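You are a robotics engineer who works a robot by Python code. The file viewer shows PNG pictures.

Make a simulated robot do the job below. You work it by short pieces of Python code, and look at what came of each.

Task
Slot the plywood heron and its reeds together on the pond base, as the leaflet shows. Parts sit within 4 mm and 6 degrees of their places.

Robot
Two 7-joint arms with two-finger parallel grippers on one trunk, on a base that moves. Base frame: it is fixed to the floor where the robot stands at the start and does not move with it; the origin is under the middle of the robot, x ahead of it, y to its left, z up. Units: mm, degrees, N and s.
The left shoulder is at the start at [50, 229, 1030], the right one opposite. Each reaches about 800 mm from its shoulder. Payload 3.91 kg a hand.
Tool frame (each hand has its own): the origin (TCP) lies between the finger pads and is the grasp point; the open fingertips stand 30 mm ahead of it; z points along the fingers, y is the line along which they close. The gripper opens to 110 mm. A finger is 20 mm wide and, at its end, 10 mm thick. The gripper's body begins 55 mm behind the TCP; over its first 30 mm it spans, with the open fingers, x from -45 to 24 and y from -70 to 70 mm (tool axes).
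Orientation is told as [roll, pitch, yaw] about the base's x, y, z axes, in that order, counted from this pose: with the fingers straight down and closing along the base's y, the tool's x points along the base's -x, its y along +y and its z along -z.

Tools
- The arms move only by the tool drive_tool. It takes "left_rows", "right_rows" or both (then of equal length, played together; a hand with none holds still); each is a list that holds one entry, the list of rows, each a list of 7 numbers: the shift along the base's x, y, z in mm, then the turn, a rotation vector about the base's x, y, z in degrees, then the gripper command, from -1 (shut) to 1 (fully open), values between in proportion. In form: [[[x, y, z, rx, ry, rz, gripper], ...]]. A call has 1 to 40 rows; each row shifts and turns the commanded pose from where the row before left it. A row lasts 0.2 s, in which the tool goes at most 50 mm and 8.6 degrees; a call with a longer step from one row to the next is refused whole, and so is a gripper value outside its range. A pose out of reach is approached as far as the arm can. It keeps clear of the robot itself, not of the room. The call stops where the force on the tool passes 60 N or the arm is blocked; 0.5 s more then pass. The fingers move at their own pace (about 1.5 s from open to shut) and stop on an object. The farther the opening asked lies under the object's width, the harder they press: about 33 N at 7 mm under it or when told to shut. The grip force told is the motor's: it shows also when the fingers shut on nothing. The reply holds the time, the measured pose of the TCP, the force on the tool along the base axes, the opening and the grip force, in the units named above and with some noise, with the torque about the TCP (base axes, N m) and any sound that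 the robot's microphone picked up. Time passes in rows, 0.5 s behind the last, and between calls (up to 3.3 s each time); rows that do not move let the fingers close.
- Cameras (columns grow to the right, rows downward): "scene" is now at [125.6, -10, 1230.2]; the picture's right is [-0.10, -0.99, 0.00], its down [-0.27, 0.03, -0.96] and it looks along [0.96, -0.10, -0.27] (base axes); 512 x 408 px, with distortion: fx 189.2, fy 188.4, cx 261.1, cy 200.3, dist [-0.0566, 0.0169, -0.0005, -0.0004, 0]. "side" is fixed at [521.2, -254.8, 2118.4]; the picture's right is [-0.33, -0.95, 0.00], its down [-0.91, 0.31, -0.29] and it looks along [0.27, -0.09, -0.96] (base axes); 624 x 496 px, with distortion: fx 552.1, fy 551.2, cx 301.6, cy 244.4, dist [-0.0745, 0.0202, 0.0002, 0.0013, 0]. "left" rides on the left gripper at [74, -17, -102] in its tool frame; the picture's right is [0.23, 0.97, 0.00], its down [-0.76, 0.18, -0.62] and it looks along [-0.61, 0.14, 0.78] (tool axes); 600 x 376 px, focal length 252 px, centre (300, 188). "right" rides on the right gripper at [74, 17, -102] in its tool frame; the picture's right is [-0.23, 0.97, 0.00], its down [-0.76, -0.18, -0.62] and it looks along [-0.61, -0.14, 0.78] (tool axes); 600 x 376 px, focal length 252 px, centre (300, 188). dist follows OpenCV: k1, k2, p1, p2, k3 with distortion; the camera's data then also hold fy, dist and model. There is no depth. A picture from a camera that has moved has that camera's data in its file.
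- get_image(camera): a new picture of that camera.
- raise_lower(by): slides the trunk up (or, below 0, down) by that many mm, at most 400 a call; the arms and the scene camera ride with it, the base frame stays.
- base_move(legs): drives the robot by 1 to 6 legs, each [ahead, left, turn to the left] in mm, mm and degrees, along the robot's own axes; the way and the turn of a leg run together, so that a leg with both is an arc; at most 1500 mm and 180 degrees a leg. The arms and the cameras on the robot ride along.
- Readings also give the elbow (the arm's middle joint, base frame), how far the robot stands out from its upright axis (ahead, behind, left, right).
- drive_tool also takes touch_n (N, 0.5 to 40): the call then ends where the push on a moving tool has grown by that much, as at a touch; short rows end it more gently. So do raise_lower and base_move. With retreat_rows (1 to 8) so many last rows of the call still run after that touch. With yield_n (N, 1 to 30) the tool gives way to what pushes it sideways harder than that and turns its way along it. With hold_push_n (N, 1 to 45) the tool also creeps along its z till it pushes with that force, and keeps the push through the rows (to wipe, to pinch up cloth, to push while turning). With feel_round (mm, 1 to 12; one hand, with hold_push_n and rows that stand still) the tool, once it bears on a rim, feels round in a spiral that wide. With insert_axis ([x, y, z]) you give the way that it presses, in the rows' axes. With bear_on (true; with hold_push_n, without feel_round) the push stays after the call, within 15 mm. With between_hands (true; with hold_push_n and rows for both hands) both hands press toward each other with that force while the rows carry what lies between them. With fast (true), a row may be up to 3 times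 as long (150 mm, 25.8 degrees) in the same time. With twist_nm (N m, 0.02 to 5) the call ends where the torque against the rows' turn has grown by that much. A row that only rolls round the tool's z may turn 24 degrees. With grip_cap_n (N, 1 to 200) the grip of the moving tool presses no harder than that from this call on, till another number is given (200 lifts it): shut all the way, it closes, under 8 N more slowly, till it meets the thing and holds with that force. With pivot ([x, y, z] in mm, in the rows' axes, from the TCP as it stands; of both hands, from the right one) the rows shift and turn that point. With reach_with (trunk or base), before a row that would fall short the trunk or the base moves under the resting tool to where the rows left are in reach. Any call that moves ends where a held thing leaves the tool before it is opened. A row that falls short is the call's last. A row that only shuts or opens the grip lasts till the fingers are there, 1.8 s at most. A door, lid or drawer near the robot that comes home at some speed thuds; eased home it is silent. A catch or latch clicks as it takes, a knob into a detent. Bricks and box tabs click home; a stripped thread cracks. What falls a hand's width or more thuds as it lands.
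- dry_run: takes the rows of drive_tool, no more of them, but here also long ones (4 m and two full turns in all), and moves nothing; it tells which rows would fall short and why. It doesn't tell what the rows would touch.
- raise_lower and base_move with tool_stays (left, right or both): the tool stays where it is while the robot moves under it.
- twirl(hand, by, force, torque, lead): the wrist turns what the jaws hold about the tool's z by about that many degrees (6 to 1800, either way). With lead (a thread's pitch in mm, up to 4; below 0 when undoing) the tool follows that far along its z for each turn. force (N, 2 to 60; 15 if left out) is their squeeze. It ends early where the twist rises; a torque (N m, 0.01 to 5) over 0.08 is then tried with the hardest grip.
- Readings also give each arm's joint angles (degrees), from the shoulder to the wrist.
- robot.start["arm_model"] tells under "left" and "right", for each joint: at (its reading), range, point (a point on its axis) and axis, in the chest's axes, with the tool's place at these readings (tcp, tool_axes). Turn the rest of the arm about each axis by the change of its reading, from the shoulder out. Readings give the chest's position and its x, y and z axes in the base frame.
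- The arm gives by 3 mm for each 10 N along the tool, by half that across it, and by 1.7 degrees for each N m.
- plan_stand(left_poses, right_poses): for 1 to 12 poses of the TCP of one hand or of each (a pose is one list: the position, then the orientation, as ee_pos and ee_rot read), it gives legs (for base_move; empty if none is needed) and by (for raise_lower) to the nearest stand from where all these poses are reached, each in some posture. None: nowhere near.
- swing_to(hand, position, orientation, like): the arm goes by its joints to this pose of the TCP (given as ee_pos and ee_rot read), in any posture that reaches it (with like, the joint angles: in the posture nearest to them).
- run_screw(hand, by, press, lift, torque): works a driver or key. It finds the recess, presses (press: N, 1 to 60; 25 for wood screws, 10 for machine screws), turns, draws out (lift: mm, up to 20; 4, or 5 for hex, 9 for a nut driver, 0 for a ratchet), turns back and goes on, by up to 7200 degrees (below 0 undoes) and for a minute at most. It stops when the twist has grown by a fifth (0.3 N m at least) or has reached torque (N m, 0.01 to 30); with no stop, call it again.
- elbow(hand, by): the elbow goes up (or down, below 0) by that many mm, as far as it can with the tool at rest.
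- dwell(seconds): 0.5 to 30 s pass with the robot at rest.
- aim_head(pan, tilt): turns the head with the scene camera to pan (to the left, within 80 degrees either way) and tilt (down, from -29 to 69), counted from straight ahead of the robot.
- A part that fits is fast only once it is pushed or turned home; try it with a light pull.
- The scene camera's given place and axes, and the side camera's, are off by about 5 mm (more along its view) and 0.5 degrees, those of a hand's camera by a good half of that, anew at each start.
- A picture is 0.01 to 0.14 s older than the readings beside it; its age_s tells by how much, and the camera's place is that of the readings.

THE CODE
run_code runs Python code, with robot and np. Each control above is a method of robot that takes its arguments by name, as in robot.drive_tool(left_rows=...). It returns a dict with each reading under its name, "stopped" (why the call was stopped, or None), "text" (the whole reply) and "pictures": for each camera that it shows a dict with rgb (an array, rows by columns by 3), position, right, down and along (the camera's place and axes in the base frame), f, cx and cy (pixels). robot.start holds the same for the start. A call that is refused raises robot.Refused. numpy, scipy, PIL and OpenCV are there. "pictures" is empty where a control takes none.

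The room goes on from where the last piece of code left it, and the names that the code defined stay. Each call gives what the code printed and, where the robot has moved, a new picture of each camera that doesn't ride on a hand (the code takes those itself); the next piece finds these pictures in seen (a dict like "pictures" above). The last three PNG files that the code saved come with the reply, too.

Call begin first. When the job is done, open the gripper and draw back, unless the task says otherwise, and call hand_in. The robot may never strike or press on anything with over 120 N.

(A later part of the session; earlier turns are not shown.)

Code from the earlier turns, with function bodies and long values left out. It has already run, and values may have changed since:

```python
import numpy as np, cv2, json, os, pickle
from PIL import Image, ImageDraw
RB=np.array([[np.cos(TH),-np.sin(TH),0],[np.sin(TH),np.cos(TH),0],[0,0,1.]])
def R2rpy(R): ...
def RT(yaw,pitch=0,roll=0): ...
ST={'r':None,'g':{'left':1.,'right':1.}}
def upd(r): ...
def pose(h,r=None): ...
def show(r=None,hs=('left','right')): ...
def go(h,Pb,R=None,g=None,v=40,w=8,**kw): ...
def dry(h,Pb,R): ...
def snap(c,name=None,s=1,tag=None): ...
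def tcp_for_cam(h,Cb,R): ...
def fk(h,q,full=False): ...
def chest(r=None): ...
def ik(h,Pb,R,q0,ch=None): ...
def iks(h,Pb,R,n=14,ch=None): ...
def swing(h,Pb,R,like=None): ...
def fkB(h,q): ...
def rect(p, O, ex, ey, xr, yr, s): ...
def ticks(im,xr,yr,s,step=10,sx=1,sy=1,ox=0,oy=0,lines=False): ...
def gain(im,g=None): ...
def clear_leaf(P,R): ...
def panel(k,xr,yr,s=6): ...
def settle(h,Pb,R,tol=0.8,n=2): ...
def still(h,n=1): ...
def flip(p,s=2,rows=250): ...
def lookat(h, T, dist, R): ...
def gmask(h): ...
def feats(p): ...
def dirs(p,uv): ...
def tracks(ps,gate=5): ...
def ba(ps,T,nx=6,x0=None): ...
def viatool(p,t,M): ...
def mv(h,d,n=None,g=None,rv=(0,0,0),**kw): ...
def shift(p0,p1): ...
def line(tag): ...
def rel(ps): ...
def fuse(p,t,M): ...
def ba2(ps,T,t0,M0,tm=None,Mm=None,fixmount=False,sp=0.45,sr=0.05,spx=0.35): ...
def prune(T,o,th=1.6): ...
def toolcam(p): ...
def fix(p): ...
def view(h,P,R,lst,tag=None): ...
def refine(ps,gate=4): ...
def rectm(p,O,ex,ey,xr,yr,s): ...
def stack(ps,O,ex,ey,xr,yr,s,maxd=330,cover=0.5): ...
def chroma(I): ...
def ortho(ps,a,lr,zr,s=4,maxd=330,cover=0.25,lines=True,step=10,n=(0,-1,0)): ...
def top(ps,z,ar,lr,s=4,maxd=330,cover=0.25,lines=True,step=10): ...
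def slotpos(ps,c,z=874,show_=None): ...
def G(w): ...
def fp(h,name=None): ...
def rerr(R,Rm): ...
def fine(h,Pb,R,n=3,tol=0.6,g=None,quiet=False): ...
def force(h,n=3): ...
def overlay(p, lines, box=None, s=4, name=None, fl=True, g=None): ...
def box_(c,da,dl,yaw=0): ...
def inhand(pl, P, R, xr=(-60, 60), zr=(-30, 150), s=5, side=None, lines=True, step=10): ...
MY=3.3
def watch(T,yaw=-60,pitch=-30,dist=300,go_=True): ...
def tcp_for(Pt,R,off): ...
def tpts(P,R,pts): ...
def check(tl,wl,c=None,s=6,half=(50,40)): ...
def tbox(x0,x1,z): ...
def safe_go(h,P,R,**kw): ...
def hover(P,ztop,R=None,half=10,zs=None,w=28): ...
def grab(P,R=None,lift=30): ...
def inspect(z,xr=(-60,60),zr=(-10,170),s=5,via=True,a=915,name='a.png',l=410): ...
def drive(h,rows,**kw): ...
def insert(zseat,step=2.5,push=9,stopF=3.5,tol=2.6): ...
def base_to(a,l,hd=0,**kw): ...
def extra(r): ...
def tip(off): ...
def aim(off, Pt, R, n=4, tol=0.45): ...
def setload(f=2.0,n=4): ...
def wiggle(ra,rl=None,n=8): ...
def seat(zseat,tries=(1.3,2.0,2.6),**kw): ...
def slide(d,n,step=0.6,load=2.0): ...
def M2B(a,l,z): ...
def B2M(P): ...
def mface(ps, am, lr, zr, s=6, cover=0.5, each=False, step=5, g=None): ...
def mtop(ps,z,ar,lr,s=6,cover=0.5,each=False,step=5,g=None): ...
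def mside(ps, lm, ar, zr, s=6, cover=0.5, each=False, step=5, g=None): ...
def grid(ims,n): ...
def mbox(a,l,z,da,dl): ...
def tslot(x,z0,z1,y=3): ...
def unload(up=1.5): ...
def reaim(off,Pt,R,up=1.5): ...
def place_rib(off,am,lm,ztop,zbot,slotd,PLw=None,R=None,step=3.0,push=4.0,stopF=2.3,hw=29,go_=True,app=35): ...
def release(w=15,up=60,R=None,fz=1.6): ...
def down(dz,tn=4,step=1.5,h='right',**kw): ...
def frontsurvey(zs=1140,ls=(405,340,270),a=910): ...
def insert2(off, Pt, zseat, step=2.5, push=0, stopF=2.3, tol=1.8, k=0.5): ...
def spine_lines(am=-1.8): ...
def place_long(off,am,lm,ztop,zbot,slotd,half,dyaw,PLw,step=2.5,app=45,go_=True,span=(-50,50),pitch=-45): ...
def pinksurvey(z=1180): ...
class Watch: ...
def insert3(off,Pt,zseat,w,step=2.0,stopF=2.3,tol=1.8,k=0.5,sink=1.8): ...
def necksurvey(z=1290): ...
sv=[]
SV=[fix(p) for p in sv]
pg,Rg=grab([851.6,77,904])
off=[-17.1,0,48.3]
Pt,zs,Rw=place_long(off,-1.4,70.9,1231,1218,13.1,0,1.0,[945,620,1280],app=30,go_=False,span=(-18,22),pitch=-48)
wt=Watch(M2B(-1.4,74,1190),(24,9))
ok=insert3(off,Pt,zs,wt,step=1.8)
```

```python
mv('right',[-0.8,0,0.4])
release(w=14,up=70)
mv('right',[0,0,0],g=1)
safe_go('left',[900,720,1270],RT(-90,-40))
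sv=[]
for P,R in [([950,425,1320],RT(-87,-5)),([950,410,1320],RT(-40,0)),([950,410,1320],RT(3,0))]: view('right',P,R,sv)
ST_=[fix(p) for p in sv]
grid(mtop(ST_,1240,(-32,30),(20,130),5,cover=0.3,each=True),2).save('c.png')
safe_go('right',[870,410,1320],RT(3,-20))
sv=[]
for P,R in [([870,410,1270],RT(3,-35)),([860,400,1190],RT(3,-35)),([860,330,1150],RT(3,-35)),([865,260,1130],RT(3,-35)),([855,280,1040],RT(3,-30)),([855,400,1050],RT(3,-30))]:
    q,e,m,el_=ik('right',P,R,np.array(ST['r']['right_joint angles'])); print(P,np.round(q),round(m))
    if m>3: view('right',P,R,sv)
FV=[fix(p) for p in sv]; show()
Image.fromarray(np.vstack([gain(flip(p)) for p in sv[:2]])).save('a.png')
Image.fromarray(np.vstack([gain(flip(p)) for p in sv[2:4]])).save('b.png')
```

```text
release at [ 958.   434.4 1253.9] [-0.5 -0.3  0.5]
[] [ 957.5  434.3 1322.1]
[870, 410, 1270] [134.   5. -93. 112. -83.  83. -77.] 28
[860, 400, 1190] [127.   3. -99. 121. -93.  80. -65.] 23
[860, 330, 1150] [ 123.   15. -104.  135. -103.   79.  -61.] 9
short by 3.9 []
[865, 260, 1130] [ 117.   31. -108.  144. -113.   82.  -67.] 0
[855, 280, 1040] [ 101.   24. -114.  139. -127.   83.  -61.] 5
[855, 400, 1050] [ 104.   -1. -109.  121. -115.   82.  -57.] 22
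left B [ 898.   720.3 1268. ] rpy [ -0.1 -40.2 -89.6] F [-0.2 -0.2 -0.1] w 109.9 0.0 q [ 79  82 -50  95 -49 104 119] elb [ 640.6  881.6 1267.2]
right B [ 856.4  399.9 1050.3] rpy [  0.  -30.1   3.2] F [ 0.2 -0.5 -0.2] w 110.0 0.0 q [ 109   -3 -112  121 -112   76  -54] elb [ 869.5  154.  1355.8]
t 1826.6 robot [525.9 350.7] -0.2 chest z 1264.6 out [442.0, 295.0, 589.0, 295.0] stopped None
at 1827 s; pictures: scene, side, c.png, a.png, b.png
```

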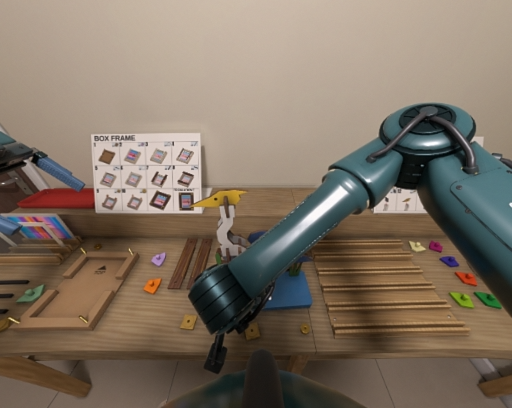

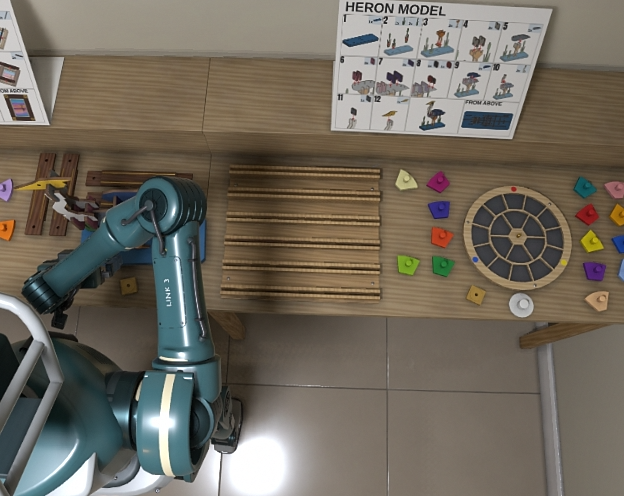

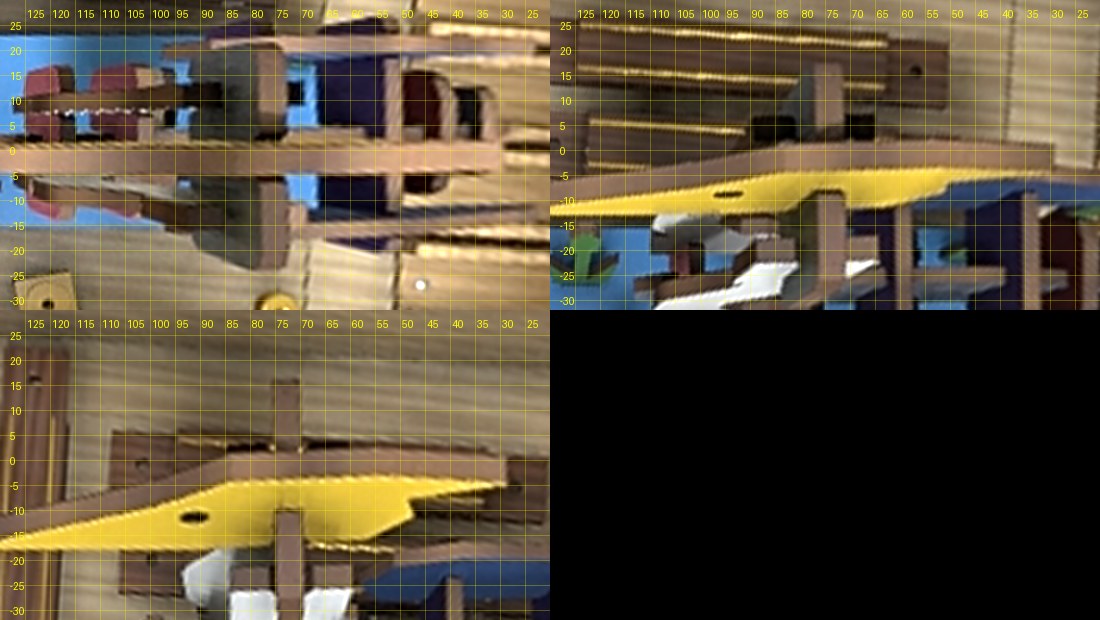

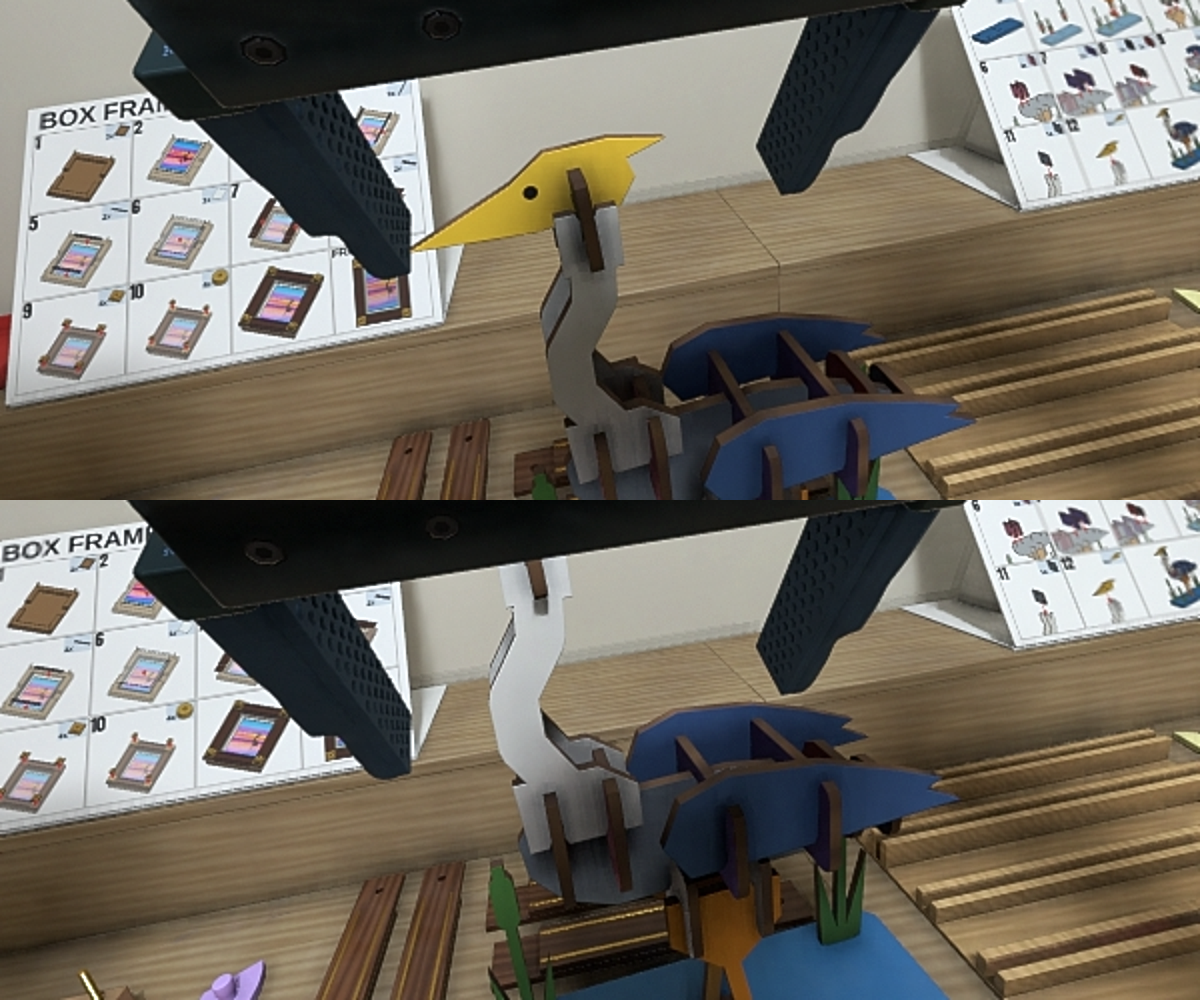

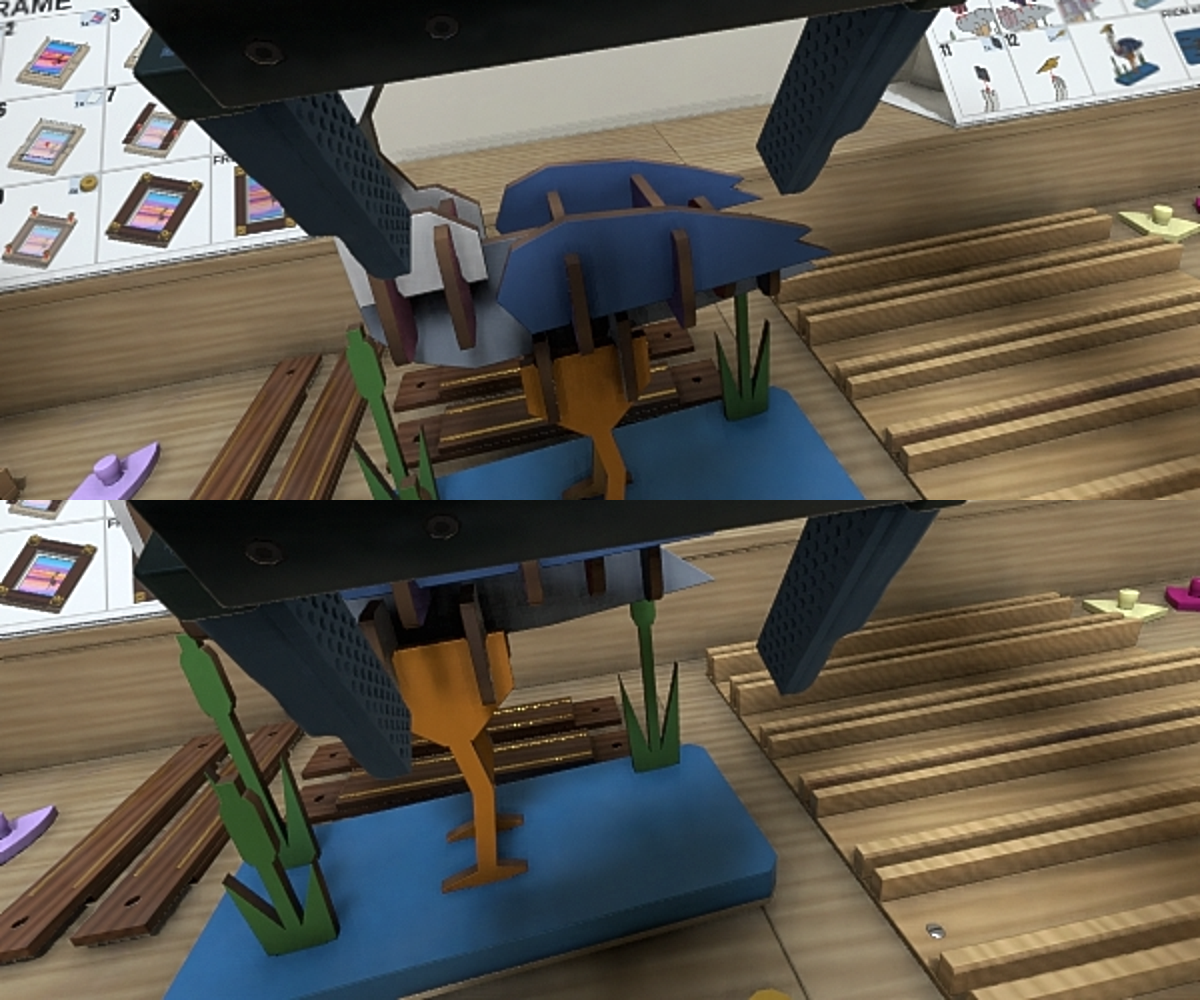

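```python
safe_go('right',[850,400,1130],RT(3,-35)); safe_go('right',[860,410,1240],RT(3,-40))
sv=[]
for P,R in [([865,415,1245],RT(3,-45)),([865,440,1250],RT(3,-45)),([865,390,1255],RT(3,-45)),([870,420,1280],RT(3,-35))]: view('right',P,R,sv)
HV=[fix(p) for p in sv]+FV[:1]
ims=mface(HV,-4.5,(15,160),(1180,1250),4.2,cover=0.3,each=True,step=10); grid(ims,2).save('a.png')
ims=mface(HV+FV[1:2],-18.5,(30,110),(1055,1230),3.6,cover=0.3,each=True,step=10); grid(ims[:4],4).save('b.png')
Image.fromarray(np.vstack(mface(FV[1:3],-36,(-135,45),(1030,1105),6,cover=0.3,each=True,step=10))).save('c.png')
```

```text
short by 4.3 []
short by 4.1 []
at 1833 s; pictures: scene, side, a.png, b.png, c.png
```

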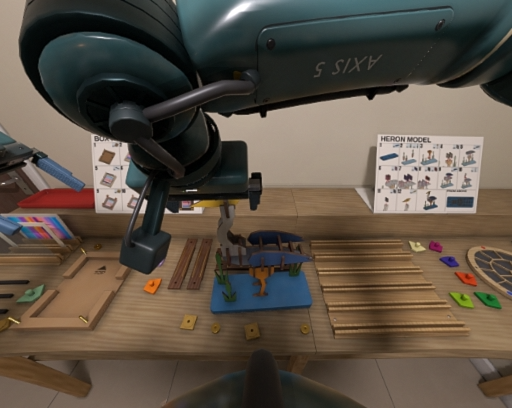

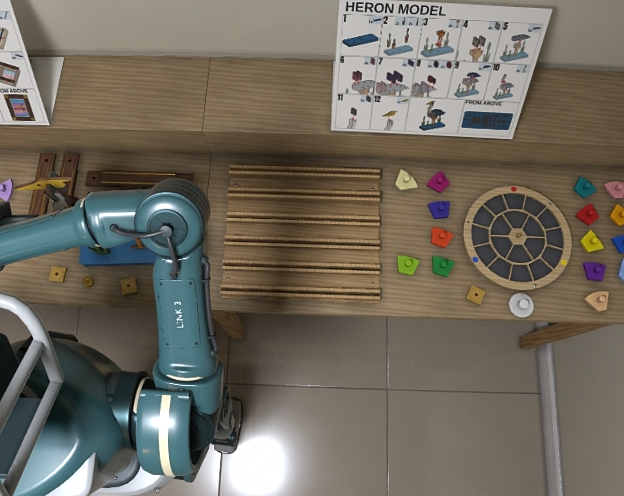

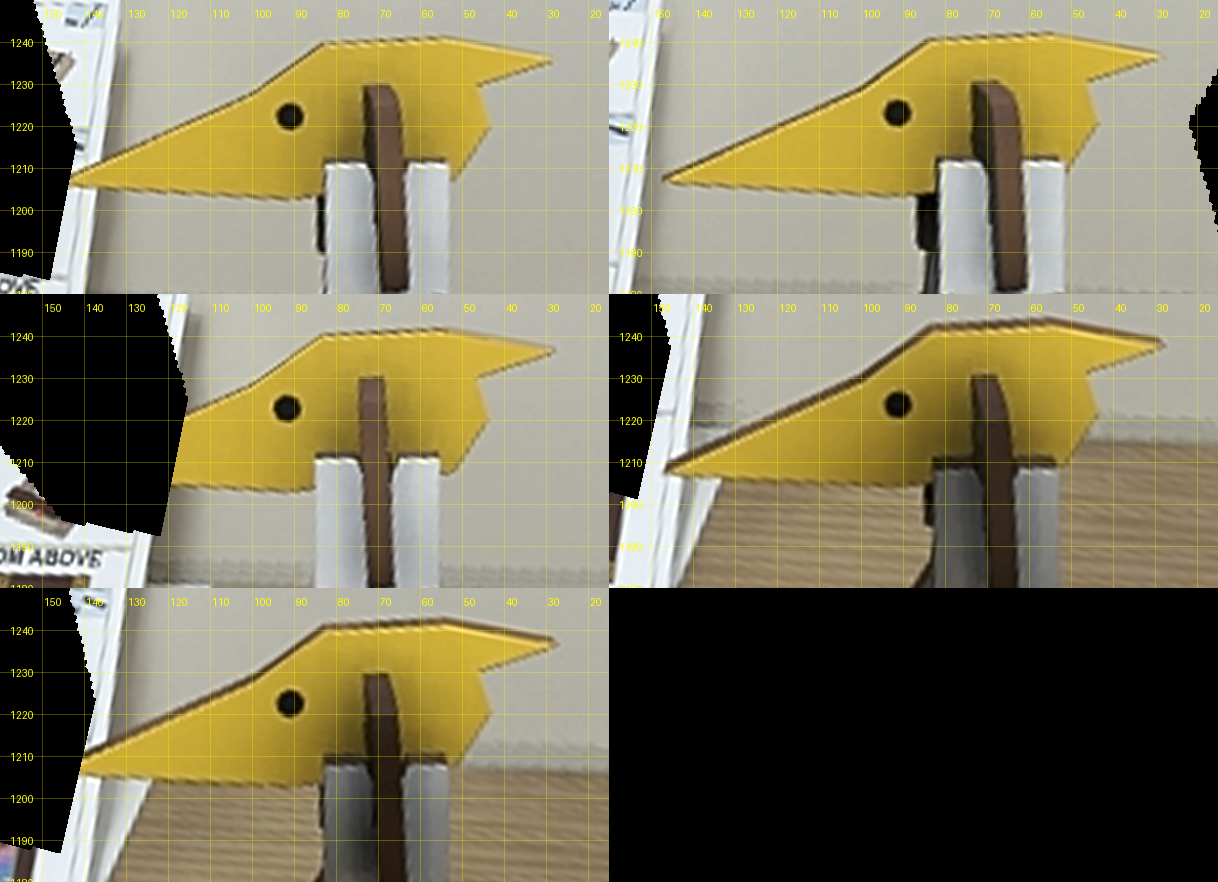

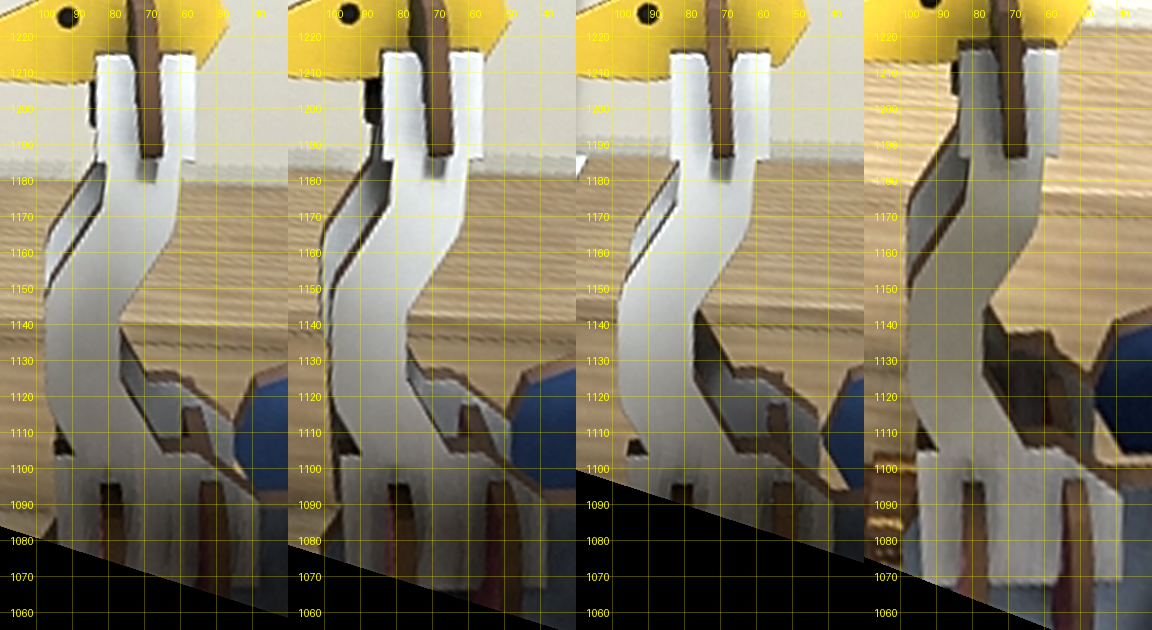

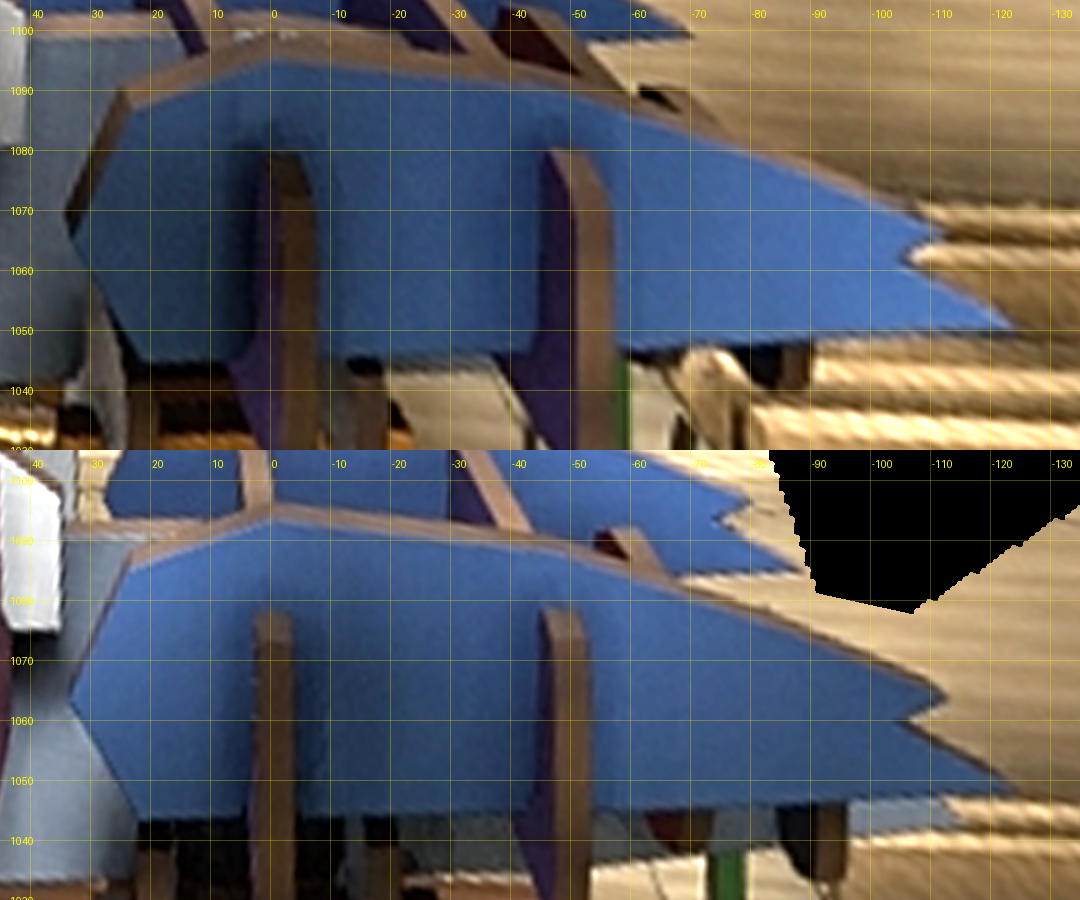

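```python
Rv=RT(MY+1,-78)
def camgo(Cb,R,lst=None):
    P=tcp_for_cam('right',Cb,R); safe_go('right',P,R); still('right')
    if lst is not None: lst.append(fix(snap('right')))
safe_go('right',[900,400,1320],RT(3,-55)); safe_go('right',[930,400,1310],Rv); show(hs=['right'])
CV=[]
camgo(M2B(-125,71,1228),Rv,CV); camgo(M2B(-100,71,1226),Rv,CV); camgo(M2B(-100,85,1226),Rv,CV); show(hs=['right'])
Image.fromarray(np.vstack([gain(flip(p)) for p in CV[:2]])).save('a.png')
Image.fromarray(mface(CV[1:2],-4.5,(15,160),(1175,1250),8.5,cover=0.1,step=10)).save('b.png')
```

```text
right B [ 930.9  399.1 1308.6] rpy [ -0.6 -77.9   5.2] F [-0.5 -0.5 -0.2] w 110.0 0.1 q [ 137    3 -104  123 -126   91  -59] elb [ 793.   120.8 1488.4]
t 1835.0 robot [525.9 350.7] -0.2 chest z 1264.9 out [442.0, 295.0, 589.0, 295.0] stopped None
right B [ 975.7  418.1 1278. ] rpy [  0.7 -78.    3.5] F [0.4 0.3 0.1] w 110.0 0.0 q [ 131   -1 -110  115 -133   87  -58] elb [ 814.2  139.8 1466.9]
t 1837.7 robot [525.9 350.7] -0.2 chest z 1264.8 out [487.0, 295.0, 589.0, 295.0] stopped None
at 1838 s; pictures: scene, side, a.png, b.png
```

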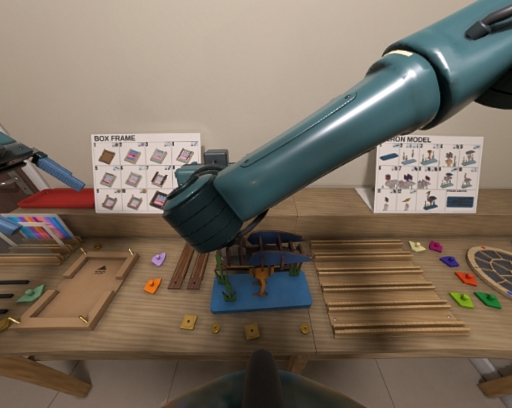

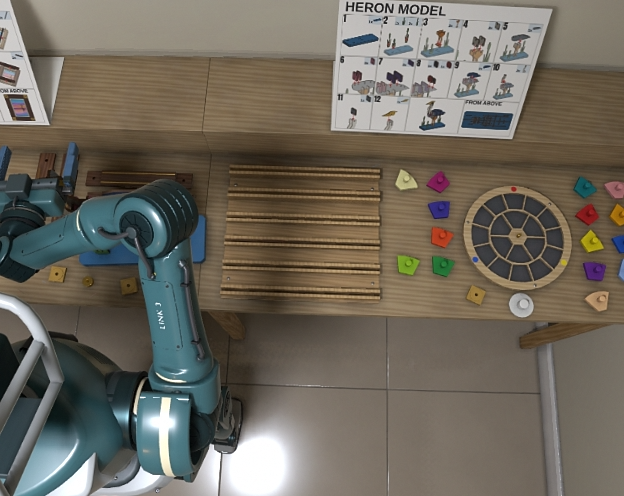

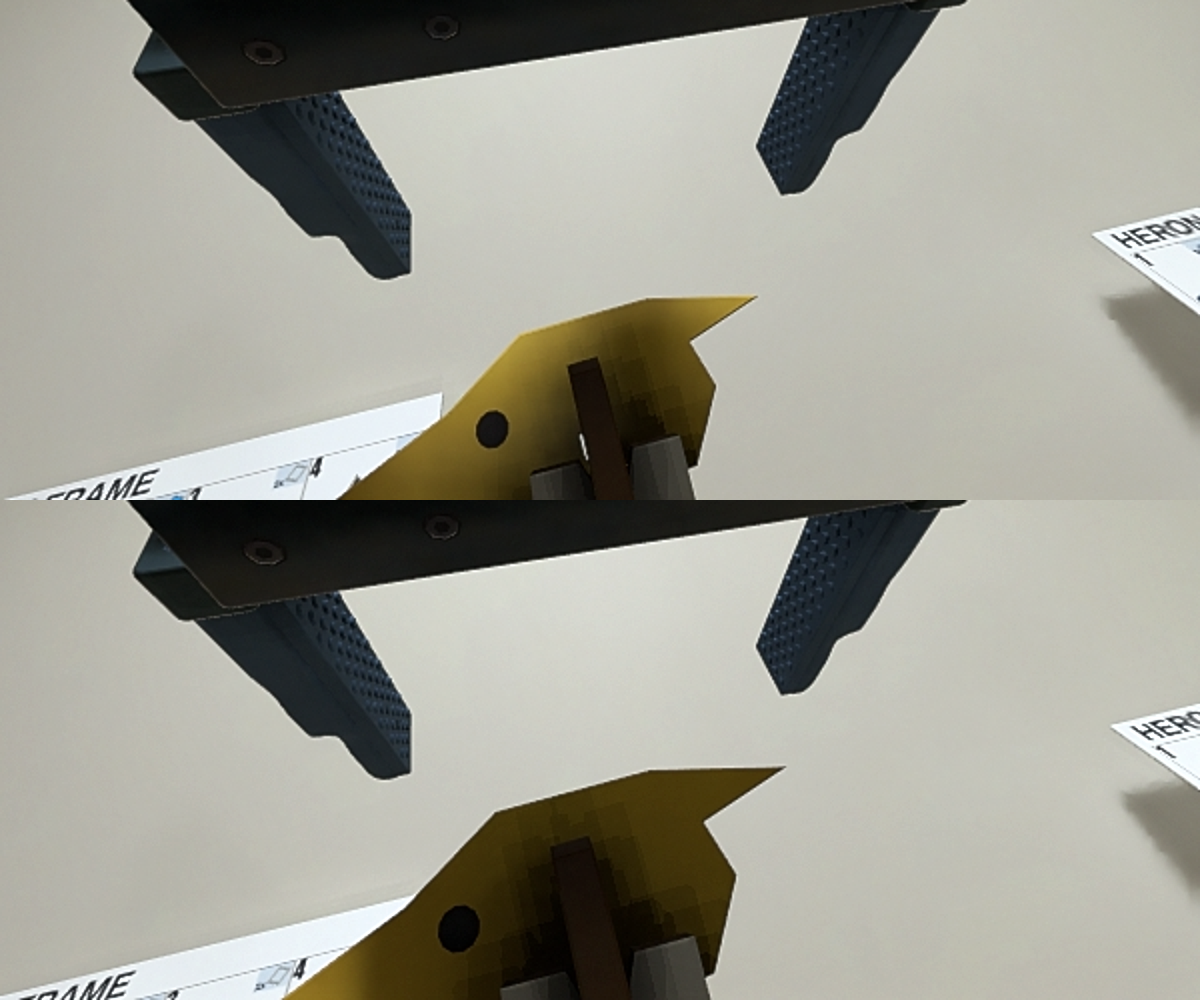

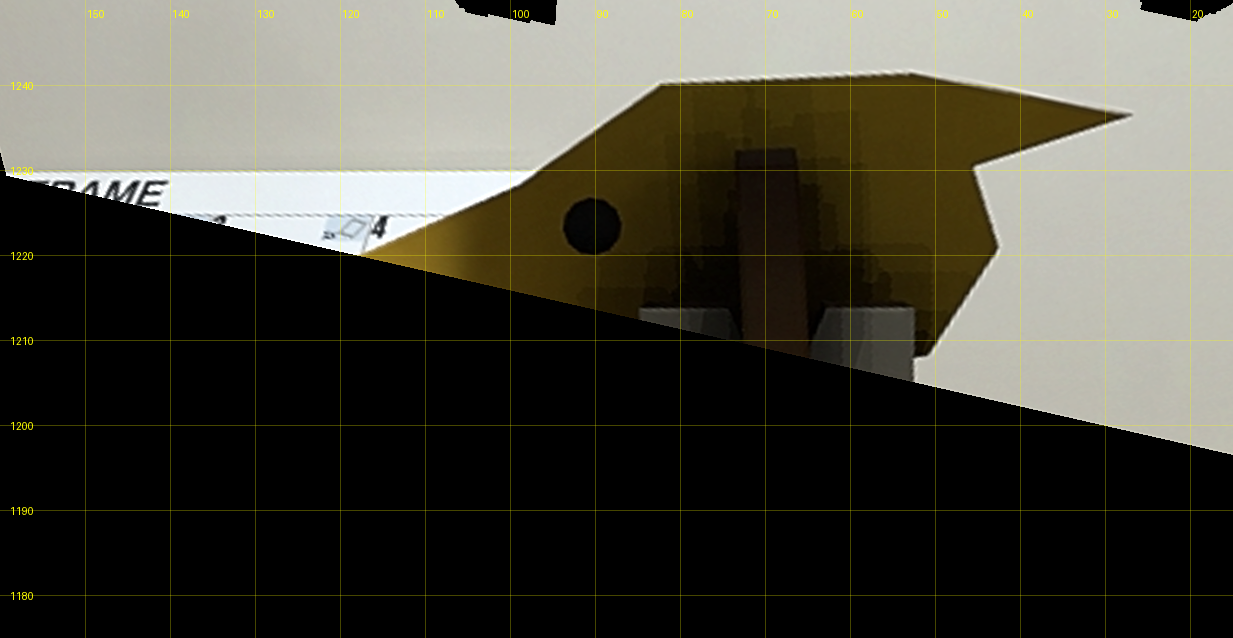

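```python
import inspect
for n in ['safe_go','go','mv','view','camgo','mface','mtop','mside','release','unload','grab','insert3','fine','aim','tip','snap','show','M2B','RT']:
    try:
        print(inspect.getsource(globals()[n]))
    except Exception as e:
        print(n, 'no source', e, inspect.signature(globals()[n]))
print(fp('right'))
```

```text
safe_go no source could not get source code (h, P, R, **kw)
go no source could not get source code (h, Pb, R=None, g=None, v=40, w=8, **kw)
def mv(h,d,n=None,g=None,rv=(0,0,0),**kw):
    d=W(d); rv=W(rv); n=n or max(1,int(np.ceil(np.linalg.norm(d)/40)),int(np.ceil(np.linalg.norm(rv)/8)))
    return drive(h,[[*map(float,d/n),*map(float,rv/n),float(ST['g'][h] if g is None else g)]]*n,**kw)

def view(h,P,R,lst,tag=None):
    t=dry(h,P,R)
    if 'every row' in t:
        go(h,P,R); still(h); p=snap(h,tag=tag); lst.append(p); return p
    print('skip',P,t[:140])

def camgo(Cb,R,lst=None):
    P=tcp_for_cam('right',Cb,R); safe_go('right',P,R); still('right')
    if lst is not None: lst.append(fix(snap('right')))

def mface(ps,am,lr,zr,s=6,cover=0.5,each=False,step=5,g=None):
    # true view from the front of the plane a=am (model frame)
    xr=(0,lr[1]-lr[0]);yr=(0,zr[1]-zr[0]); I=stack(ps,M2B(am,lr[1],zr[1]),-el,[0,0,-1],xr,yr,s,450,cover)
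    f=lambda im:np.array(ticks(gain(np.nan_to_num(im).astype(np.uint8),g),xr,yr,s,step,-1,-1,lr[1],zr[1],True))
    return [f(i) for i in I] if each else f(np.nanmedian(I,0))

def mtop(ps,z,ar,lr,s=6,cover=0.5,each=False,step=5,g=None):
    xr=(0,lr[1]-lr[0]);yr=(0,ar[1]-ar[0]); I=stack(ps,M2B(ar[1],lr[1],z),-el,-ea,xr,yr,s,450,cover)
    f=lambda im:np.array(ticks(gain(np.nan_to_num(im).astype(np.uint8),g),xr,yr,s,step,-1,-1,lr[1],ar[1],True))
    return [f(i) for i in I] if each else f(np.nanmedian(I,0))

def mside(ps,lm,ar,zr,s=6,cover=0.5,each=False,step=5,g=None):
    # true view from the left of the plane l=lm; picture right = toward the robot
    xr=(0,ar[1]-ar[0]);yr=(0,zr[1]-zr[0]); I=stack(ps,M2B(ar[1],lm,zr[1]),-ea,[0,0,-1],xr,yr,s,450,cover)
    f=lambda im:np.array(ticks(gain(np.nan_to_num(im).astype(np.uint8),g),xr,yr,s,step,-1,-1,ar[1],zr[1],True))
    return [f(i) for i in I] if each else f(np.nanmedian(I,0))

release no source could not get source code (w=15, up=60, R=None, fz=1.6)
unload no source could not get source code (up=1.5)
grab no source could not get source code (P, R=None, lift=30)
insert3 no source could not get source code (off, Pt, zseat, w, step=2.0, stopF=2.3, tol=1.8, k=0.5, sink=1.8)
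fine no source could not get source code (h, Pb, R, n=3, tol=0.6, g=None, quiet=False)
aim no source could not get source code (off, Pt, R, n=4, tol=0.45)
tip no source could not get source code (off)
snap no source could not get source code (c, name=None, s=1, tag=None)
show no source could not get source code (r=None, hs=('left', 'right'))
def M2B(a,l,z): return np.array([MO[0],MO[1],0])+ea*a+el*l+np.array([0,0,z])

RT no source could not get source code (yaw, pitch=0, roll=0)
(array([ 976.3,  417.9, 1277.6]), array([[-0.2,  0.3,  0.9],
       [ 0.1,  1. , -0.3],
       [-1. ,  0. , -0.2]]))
at 1838 s; pictures: none, as the robot has not moved
```

```python
print(Rv)
safe_go('right',[930,400,1310],Rv)
safe_go('right',[900,400,1320],RT(3,-55))
V=[]
view('right',[865,440,1290],RT(3,-45),[])
view('right',[865,440,1250],RT(3,-45),V)
view('right',[865,415,1245],RT(3,-45),V)
V=[fix(p) for p in V]
im=mface(V,-4.5,(15,160),(1180,1250),s=7,each=True)
from PIL import Image
Image.fromarray(np.vstack(im)).save('head.png')
Image.fromarray(V[0]['rgb']).resize((1200,752)).save('raw.png')
print(force('right'))
```

```text
[[-0.2  0.3  0.9]
 [ 0.1  1.  -0.3]
 [-1.   0.  -0.2]]
short by 4.1 []
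(array([ 0.5,  0.1, -0.1]), array([-0.,  0.,  0.]))
at 1843 s; pictures: scene, side, head.png, raw.png
```

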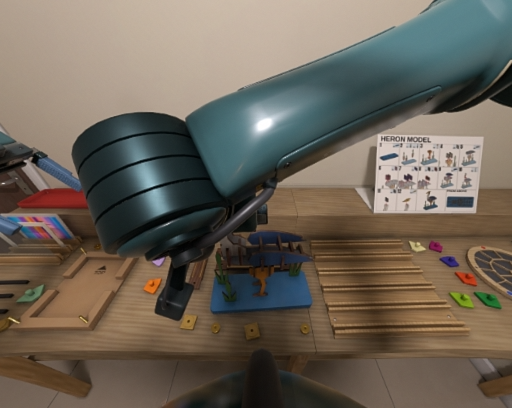

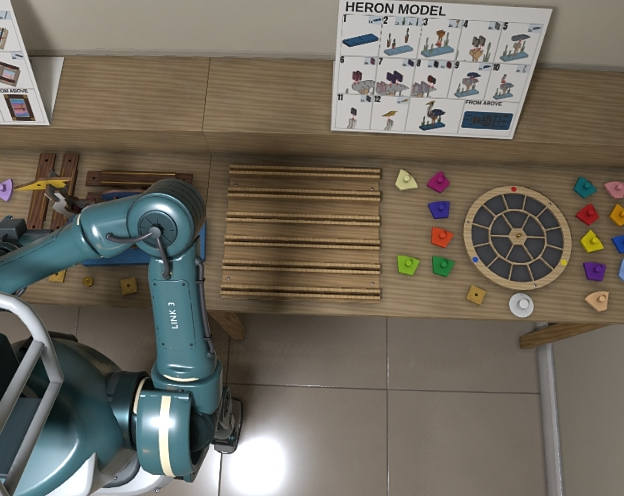

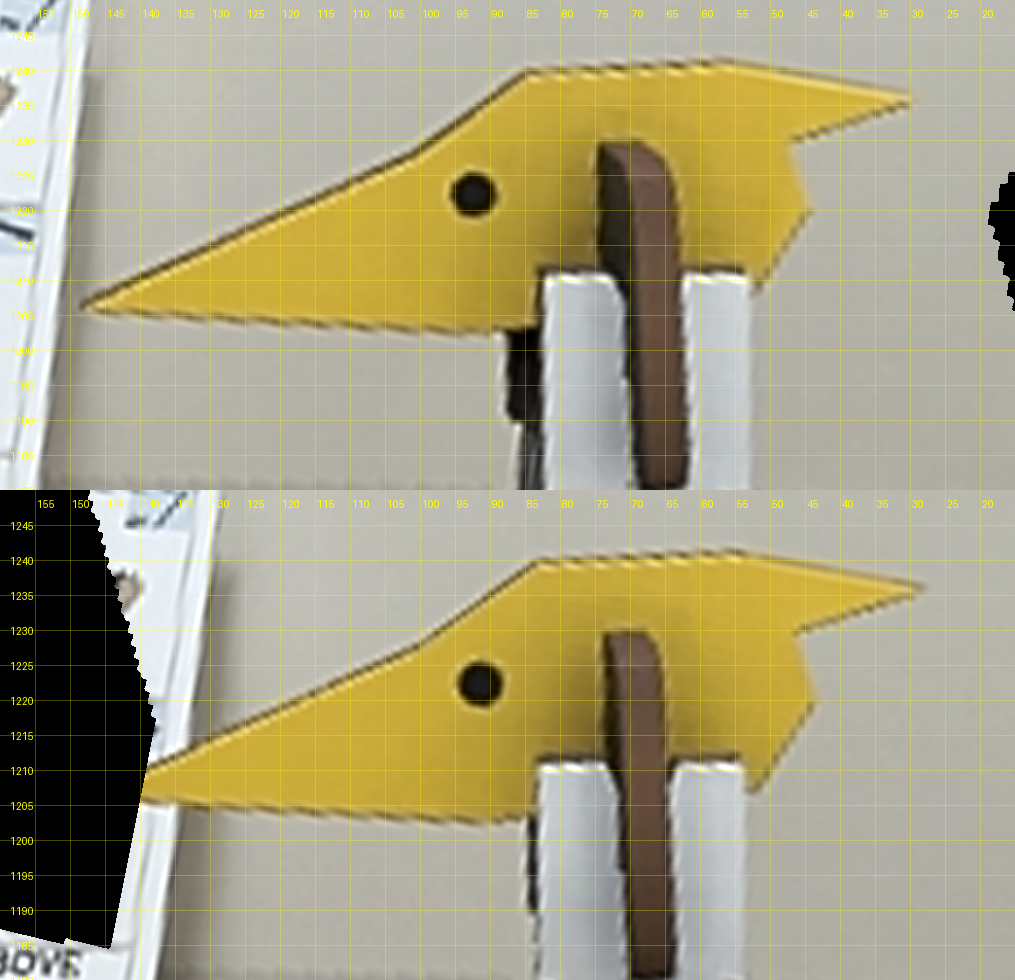

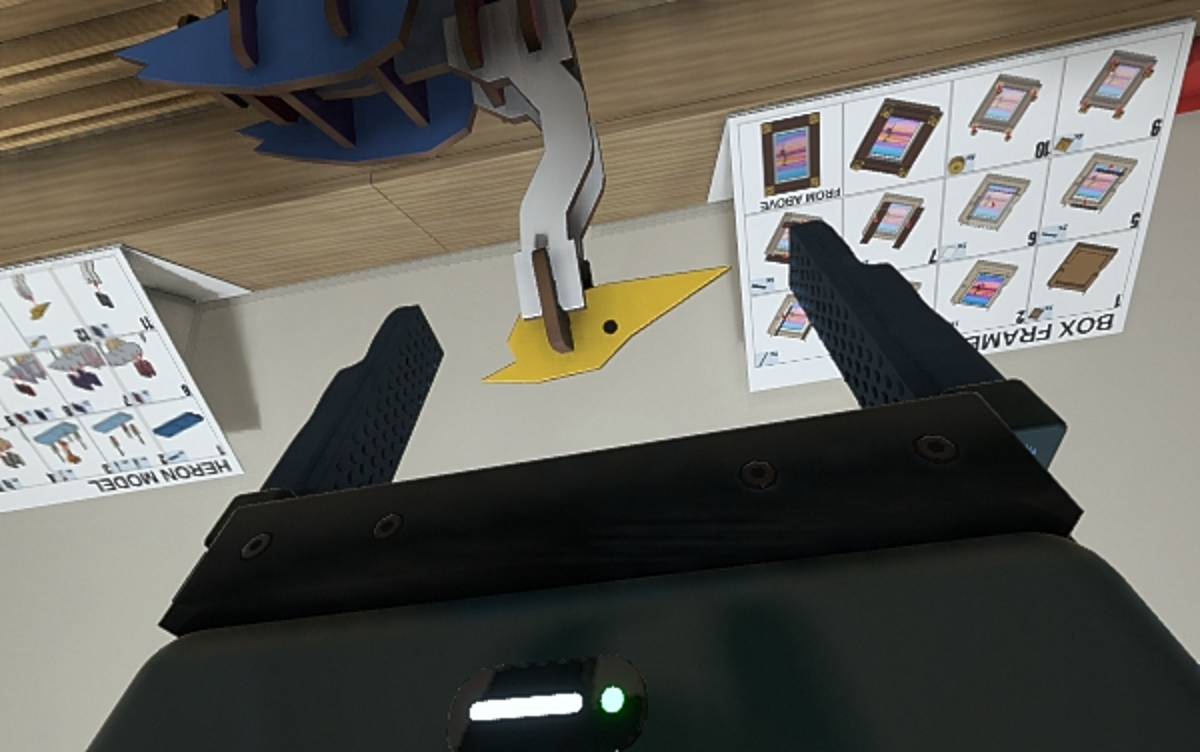

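```python
Rl=RT(3.3,-78)
for am in (-80,-60,-40,-20):
    P=M2B(am,70,1185); print(am,P,dry('right',P,Rl)[:200])
print(dry('right',M2B(-80,70,1200),RT(3.3,-62))[:200])
print(fp('right'), ST['g'])
r=robot.dwell(seconds=0.5); print(r['text'])
```

```text
-80 [ 881.7  411.7 1185. ] right hand would fall short: row 4, 5 (row 4: the arm would meet the robot's body; short by 4.0 mm and 2.0 degrees; the last pose is in reach with the trunk moved by -100.0 mm; with reach_with the rob
-60 [ 901.7  412.8 1185. ] every row is in reach
-40 [ 921.6  414.  1185. ] every row is in reach
-20 [ 941.6  415.1 1185. ] every row is in reach
every row is in reach
(array([ 867.8,  413.7, 1245.5]), array([[-0.7,  0.3,  0.7],
       [ 0.2,  1. , -0.2],
       [-0.7,  0. , -0.7]])) {'left': 1.0, 'right': 1.0}
time: 1843.7
left_ee_pos: [1096.8, 354.0, 1269.1]
left_ee_rot: [-0.1, -40.2, -110.5]
left_ft_force: [-0.4, 0.1, 0.8]
left_mean force: [-0.18, -0.33, 0.2]
left_torque: [-0.01, 0.01, 0.0]
left_grip_width: 109.9
left_grasp_force: 0.0
left_joint angles: [78.8, 81.5, -49.5, 94.7, -48.8, 104.3, 119.2]
left_elbow: [913.0, 595.1, 1267.2]
right_ee_pos: [958.2, 77.2, 1246.1]
right_ee_rot: [0.1, -45.0, -18.0]
right_ft_force: [-0.1, -0.2, 0.2]
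right_mean force: [0.26, -0.23, 0.15]
right_torque: [0.02, -0.01, 0.0]
right_grip_width: 110.0
right_grasp_force: 0.1
right_joint angles: [129.9, 2.1, -92.5, 118.6, -96.6, 88.0, -65.6]
right_elbow: [808.0, -166.0, 1462.8]
trunk travel left (down, up): [-486.0, 17.0]
robot x, y, heading: [616.4, 140.0, -21.1]
stands out: [442.0, 295.0, 589.0, 295.0]
chest position: [616.1, 139.7, 1264.8]
chest axes: [[0.9332, -0.3592, 0.0], [0.3592, 0.9332, 0.0], [0.0, 0.0, 1.0]]
head pan, tilt: [0.0, 34.9]
stops so far: 1
at 1844 s; pictures: scene, side
```

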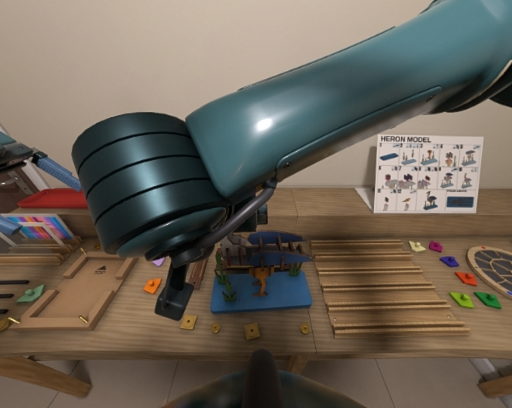

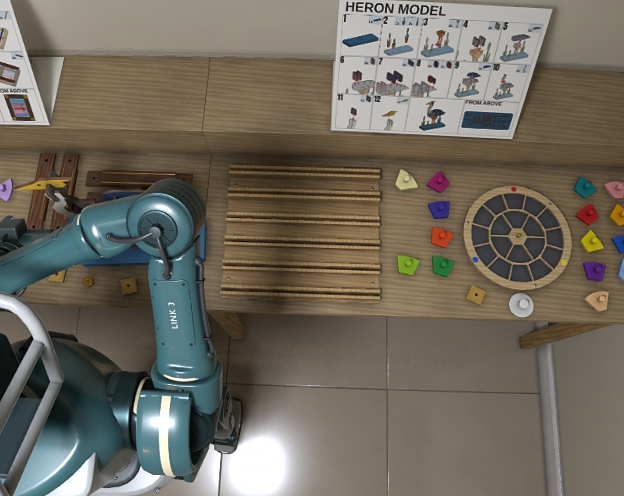

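```python
safe_go('right',M2B(-60,70,1185),Rl); still('right')
P,R=fp('right'); print(B2M(P),R)
p=fix(snap('right'))
Image.fromarray(p['rgb'][::-1,::-1]).resize((1200,752)).save('raw.png')
Image.fromarray(mface([p],-4.5,(0,160),(1160,1250),s=7)).save('head.png')
```

```text
short by 3.2 []
[ -57.    70.1 1185. ] [[-0.2  0.3  0.9]
 [ 0.1  1.  -0.3]
 [-1.  -0.  -0.2]]
at 1846 s; pictures: scene, side, raw.png, head.png
```

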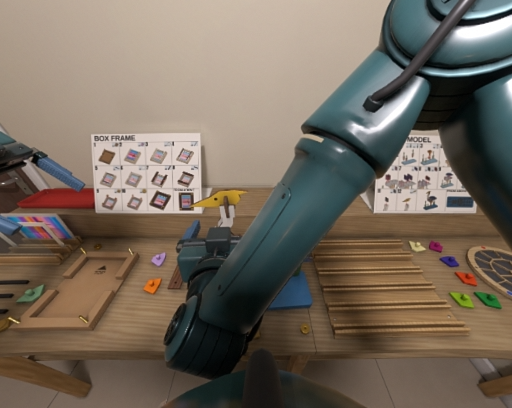

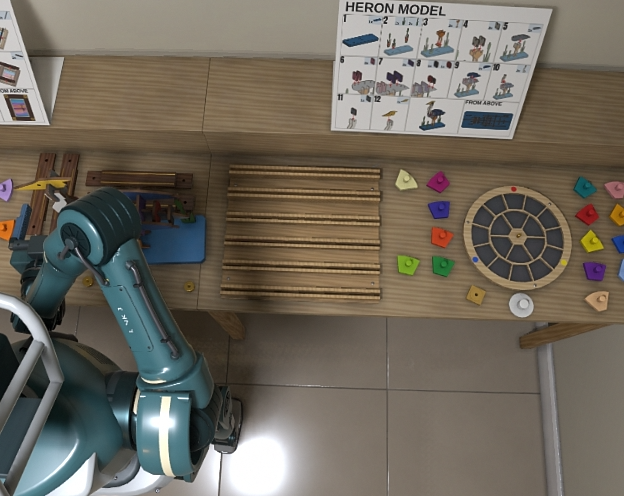

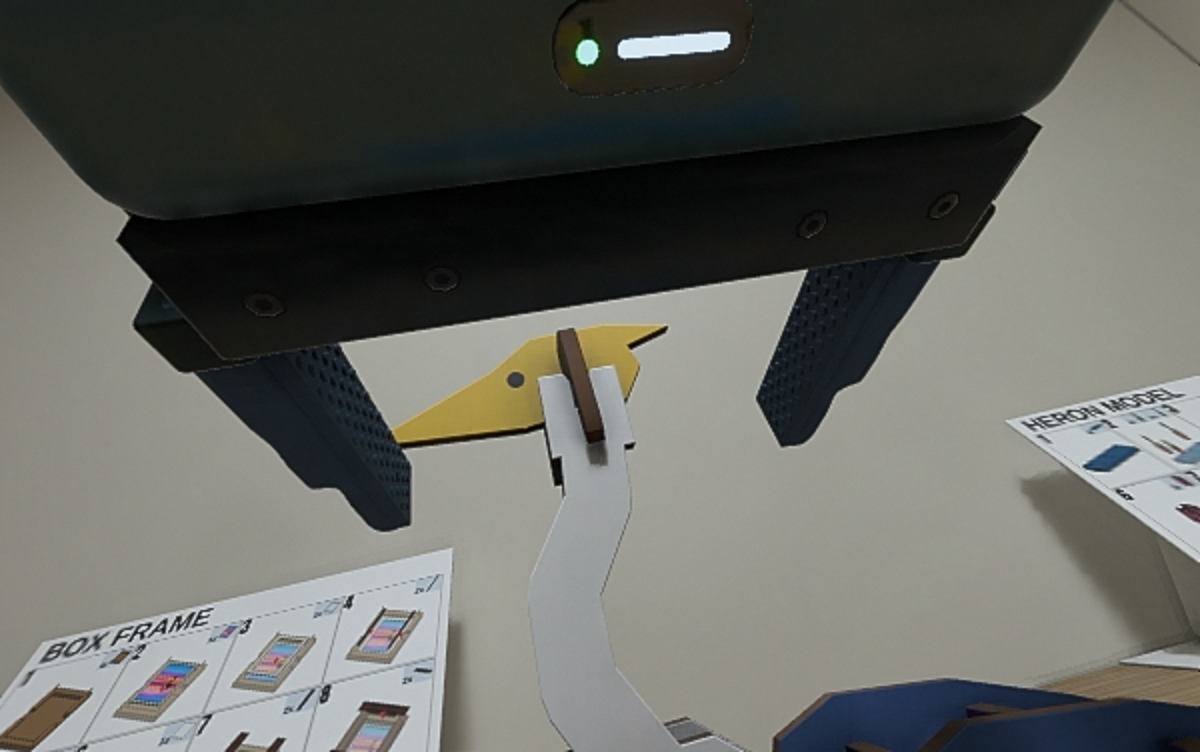

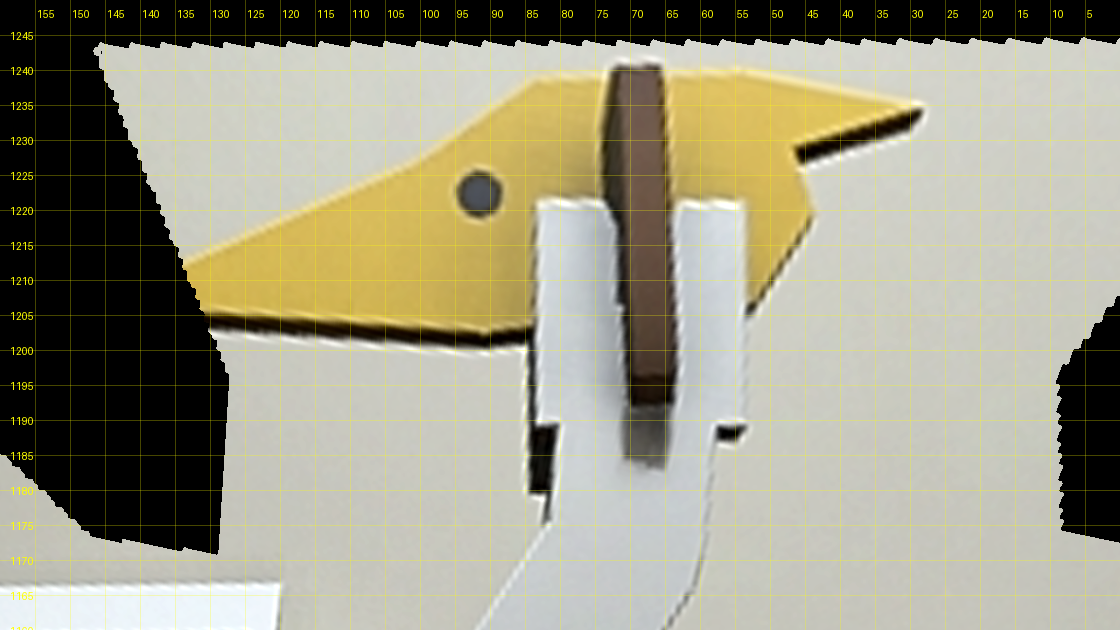

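```python
def look(tag=None):
    P,R=fp('right'); p=fix(snap('right'))
    print(tag,B2M(P).round(1))
    return mface([p],-4.5,(10,150),(1180,1250),s=5)
go('right',M2B(-20,70,1185),Rl,v=8); still('right')
L=[look('in')]
mv('right',[0,0,8],n=6); still('right'); L.append(look('+8'))
mv('right',[0,0,4],n=6); still('right'); L.append(look('+12'))
Image.fromarray(np.vstack(L)).save('head.png')
print(force('right'))
```

```text
in [ -20.9   69.2 1182.4]
Traceback (most recent call last):
  File "code122", line 6, in <module>
    L=[look('in')]
       ~~~~^^^^^^
  File "code122", line 4, in look
    return mface([p],-4.5,(10,150),(1180,1250),s=5)
  File "code66", line 18, in mface
    return [f(i) for i in I] if each else f(np.nanmedian(I,0))
                                          ~^^^^^^^^^^^^^^^^^^^
  File "code66", line 17, in <lambda>
    f=lambda im:np.array(ticks(gain(np.nan_to_num(im).astype(np.uint8),g),xr,yr,s,step,-1,-1,lr[1],zr[1],True))
                         ~~~~~^^^^^^^^^^^^^^^^^^^^^^^^^^^^^^^^^^^^^^^^^^^^^^^^^^^^^^^^^^^^^^^^^^^^^^^^^^^^^^^^
IndexError: tuple index out of range
at 1847 s; pictures: scene, side
```

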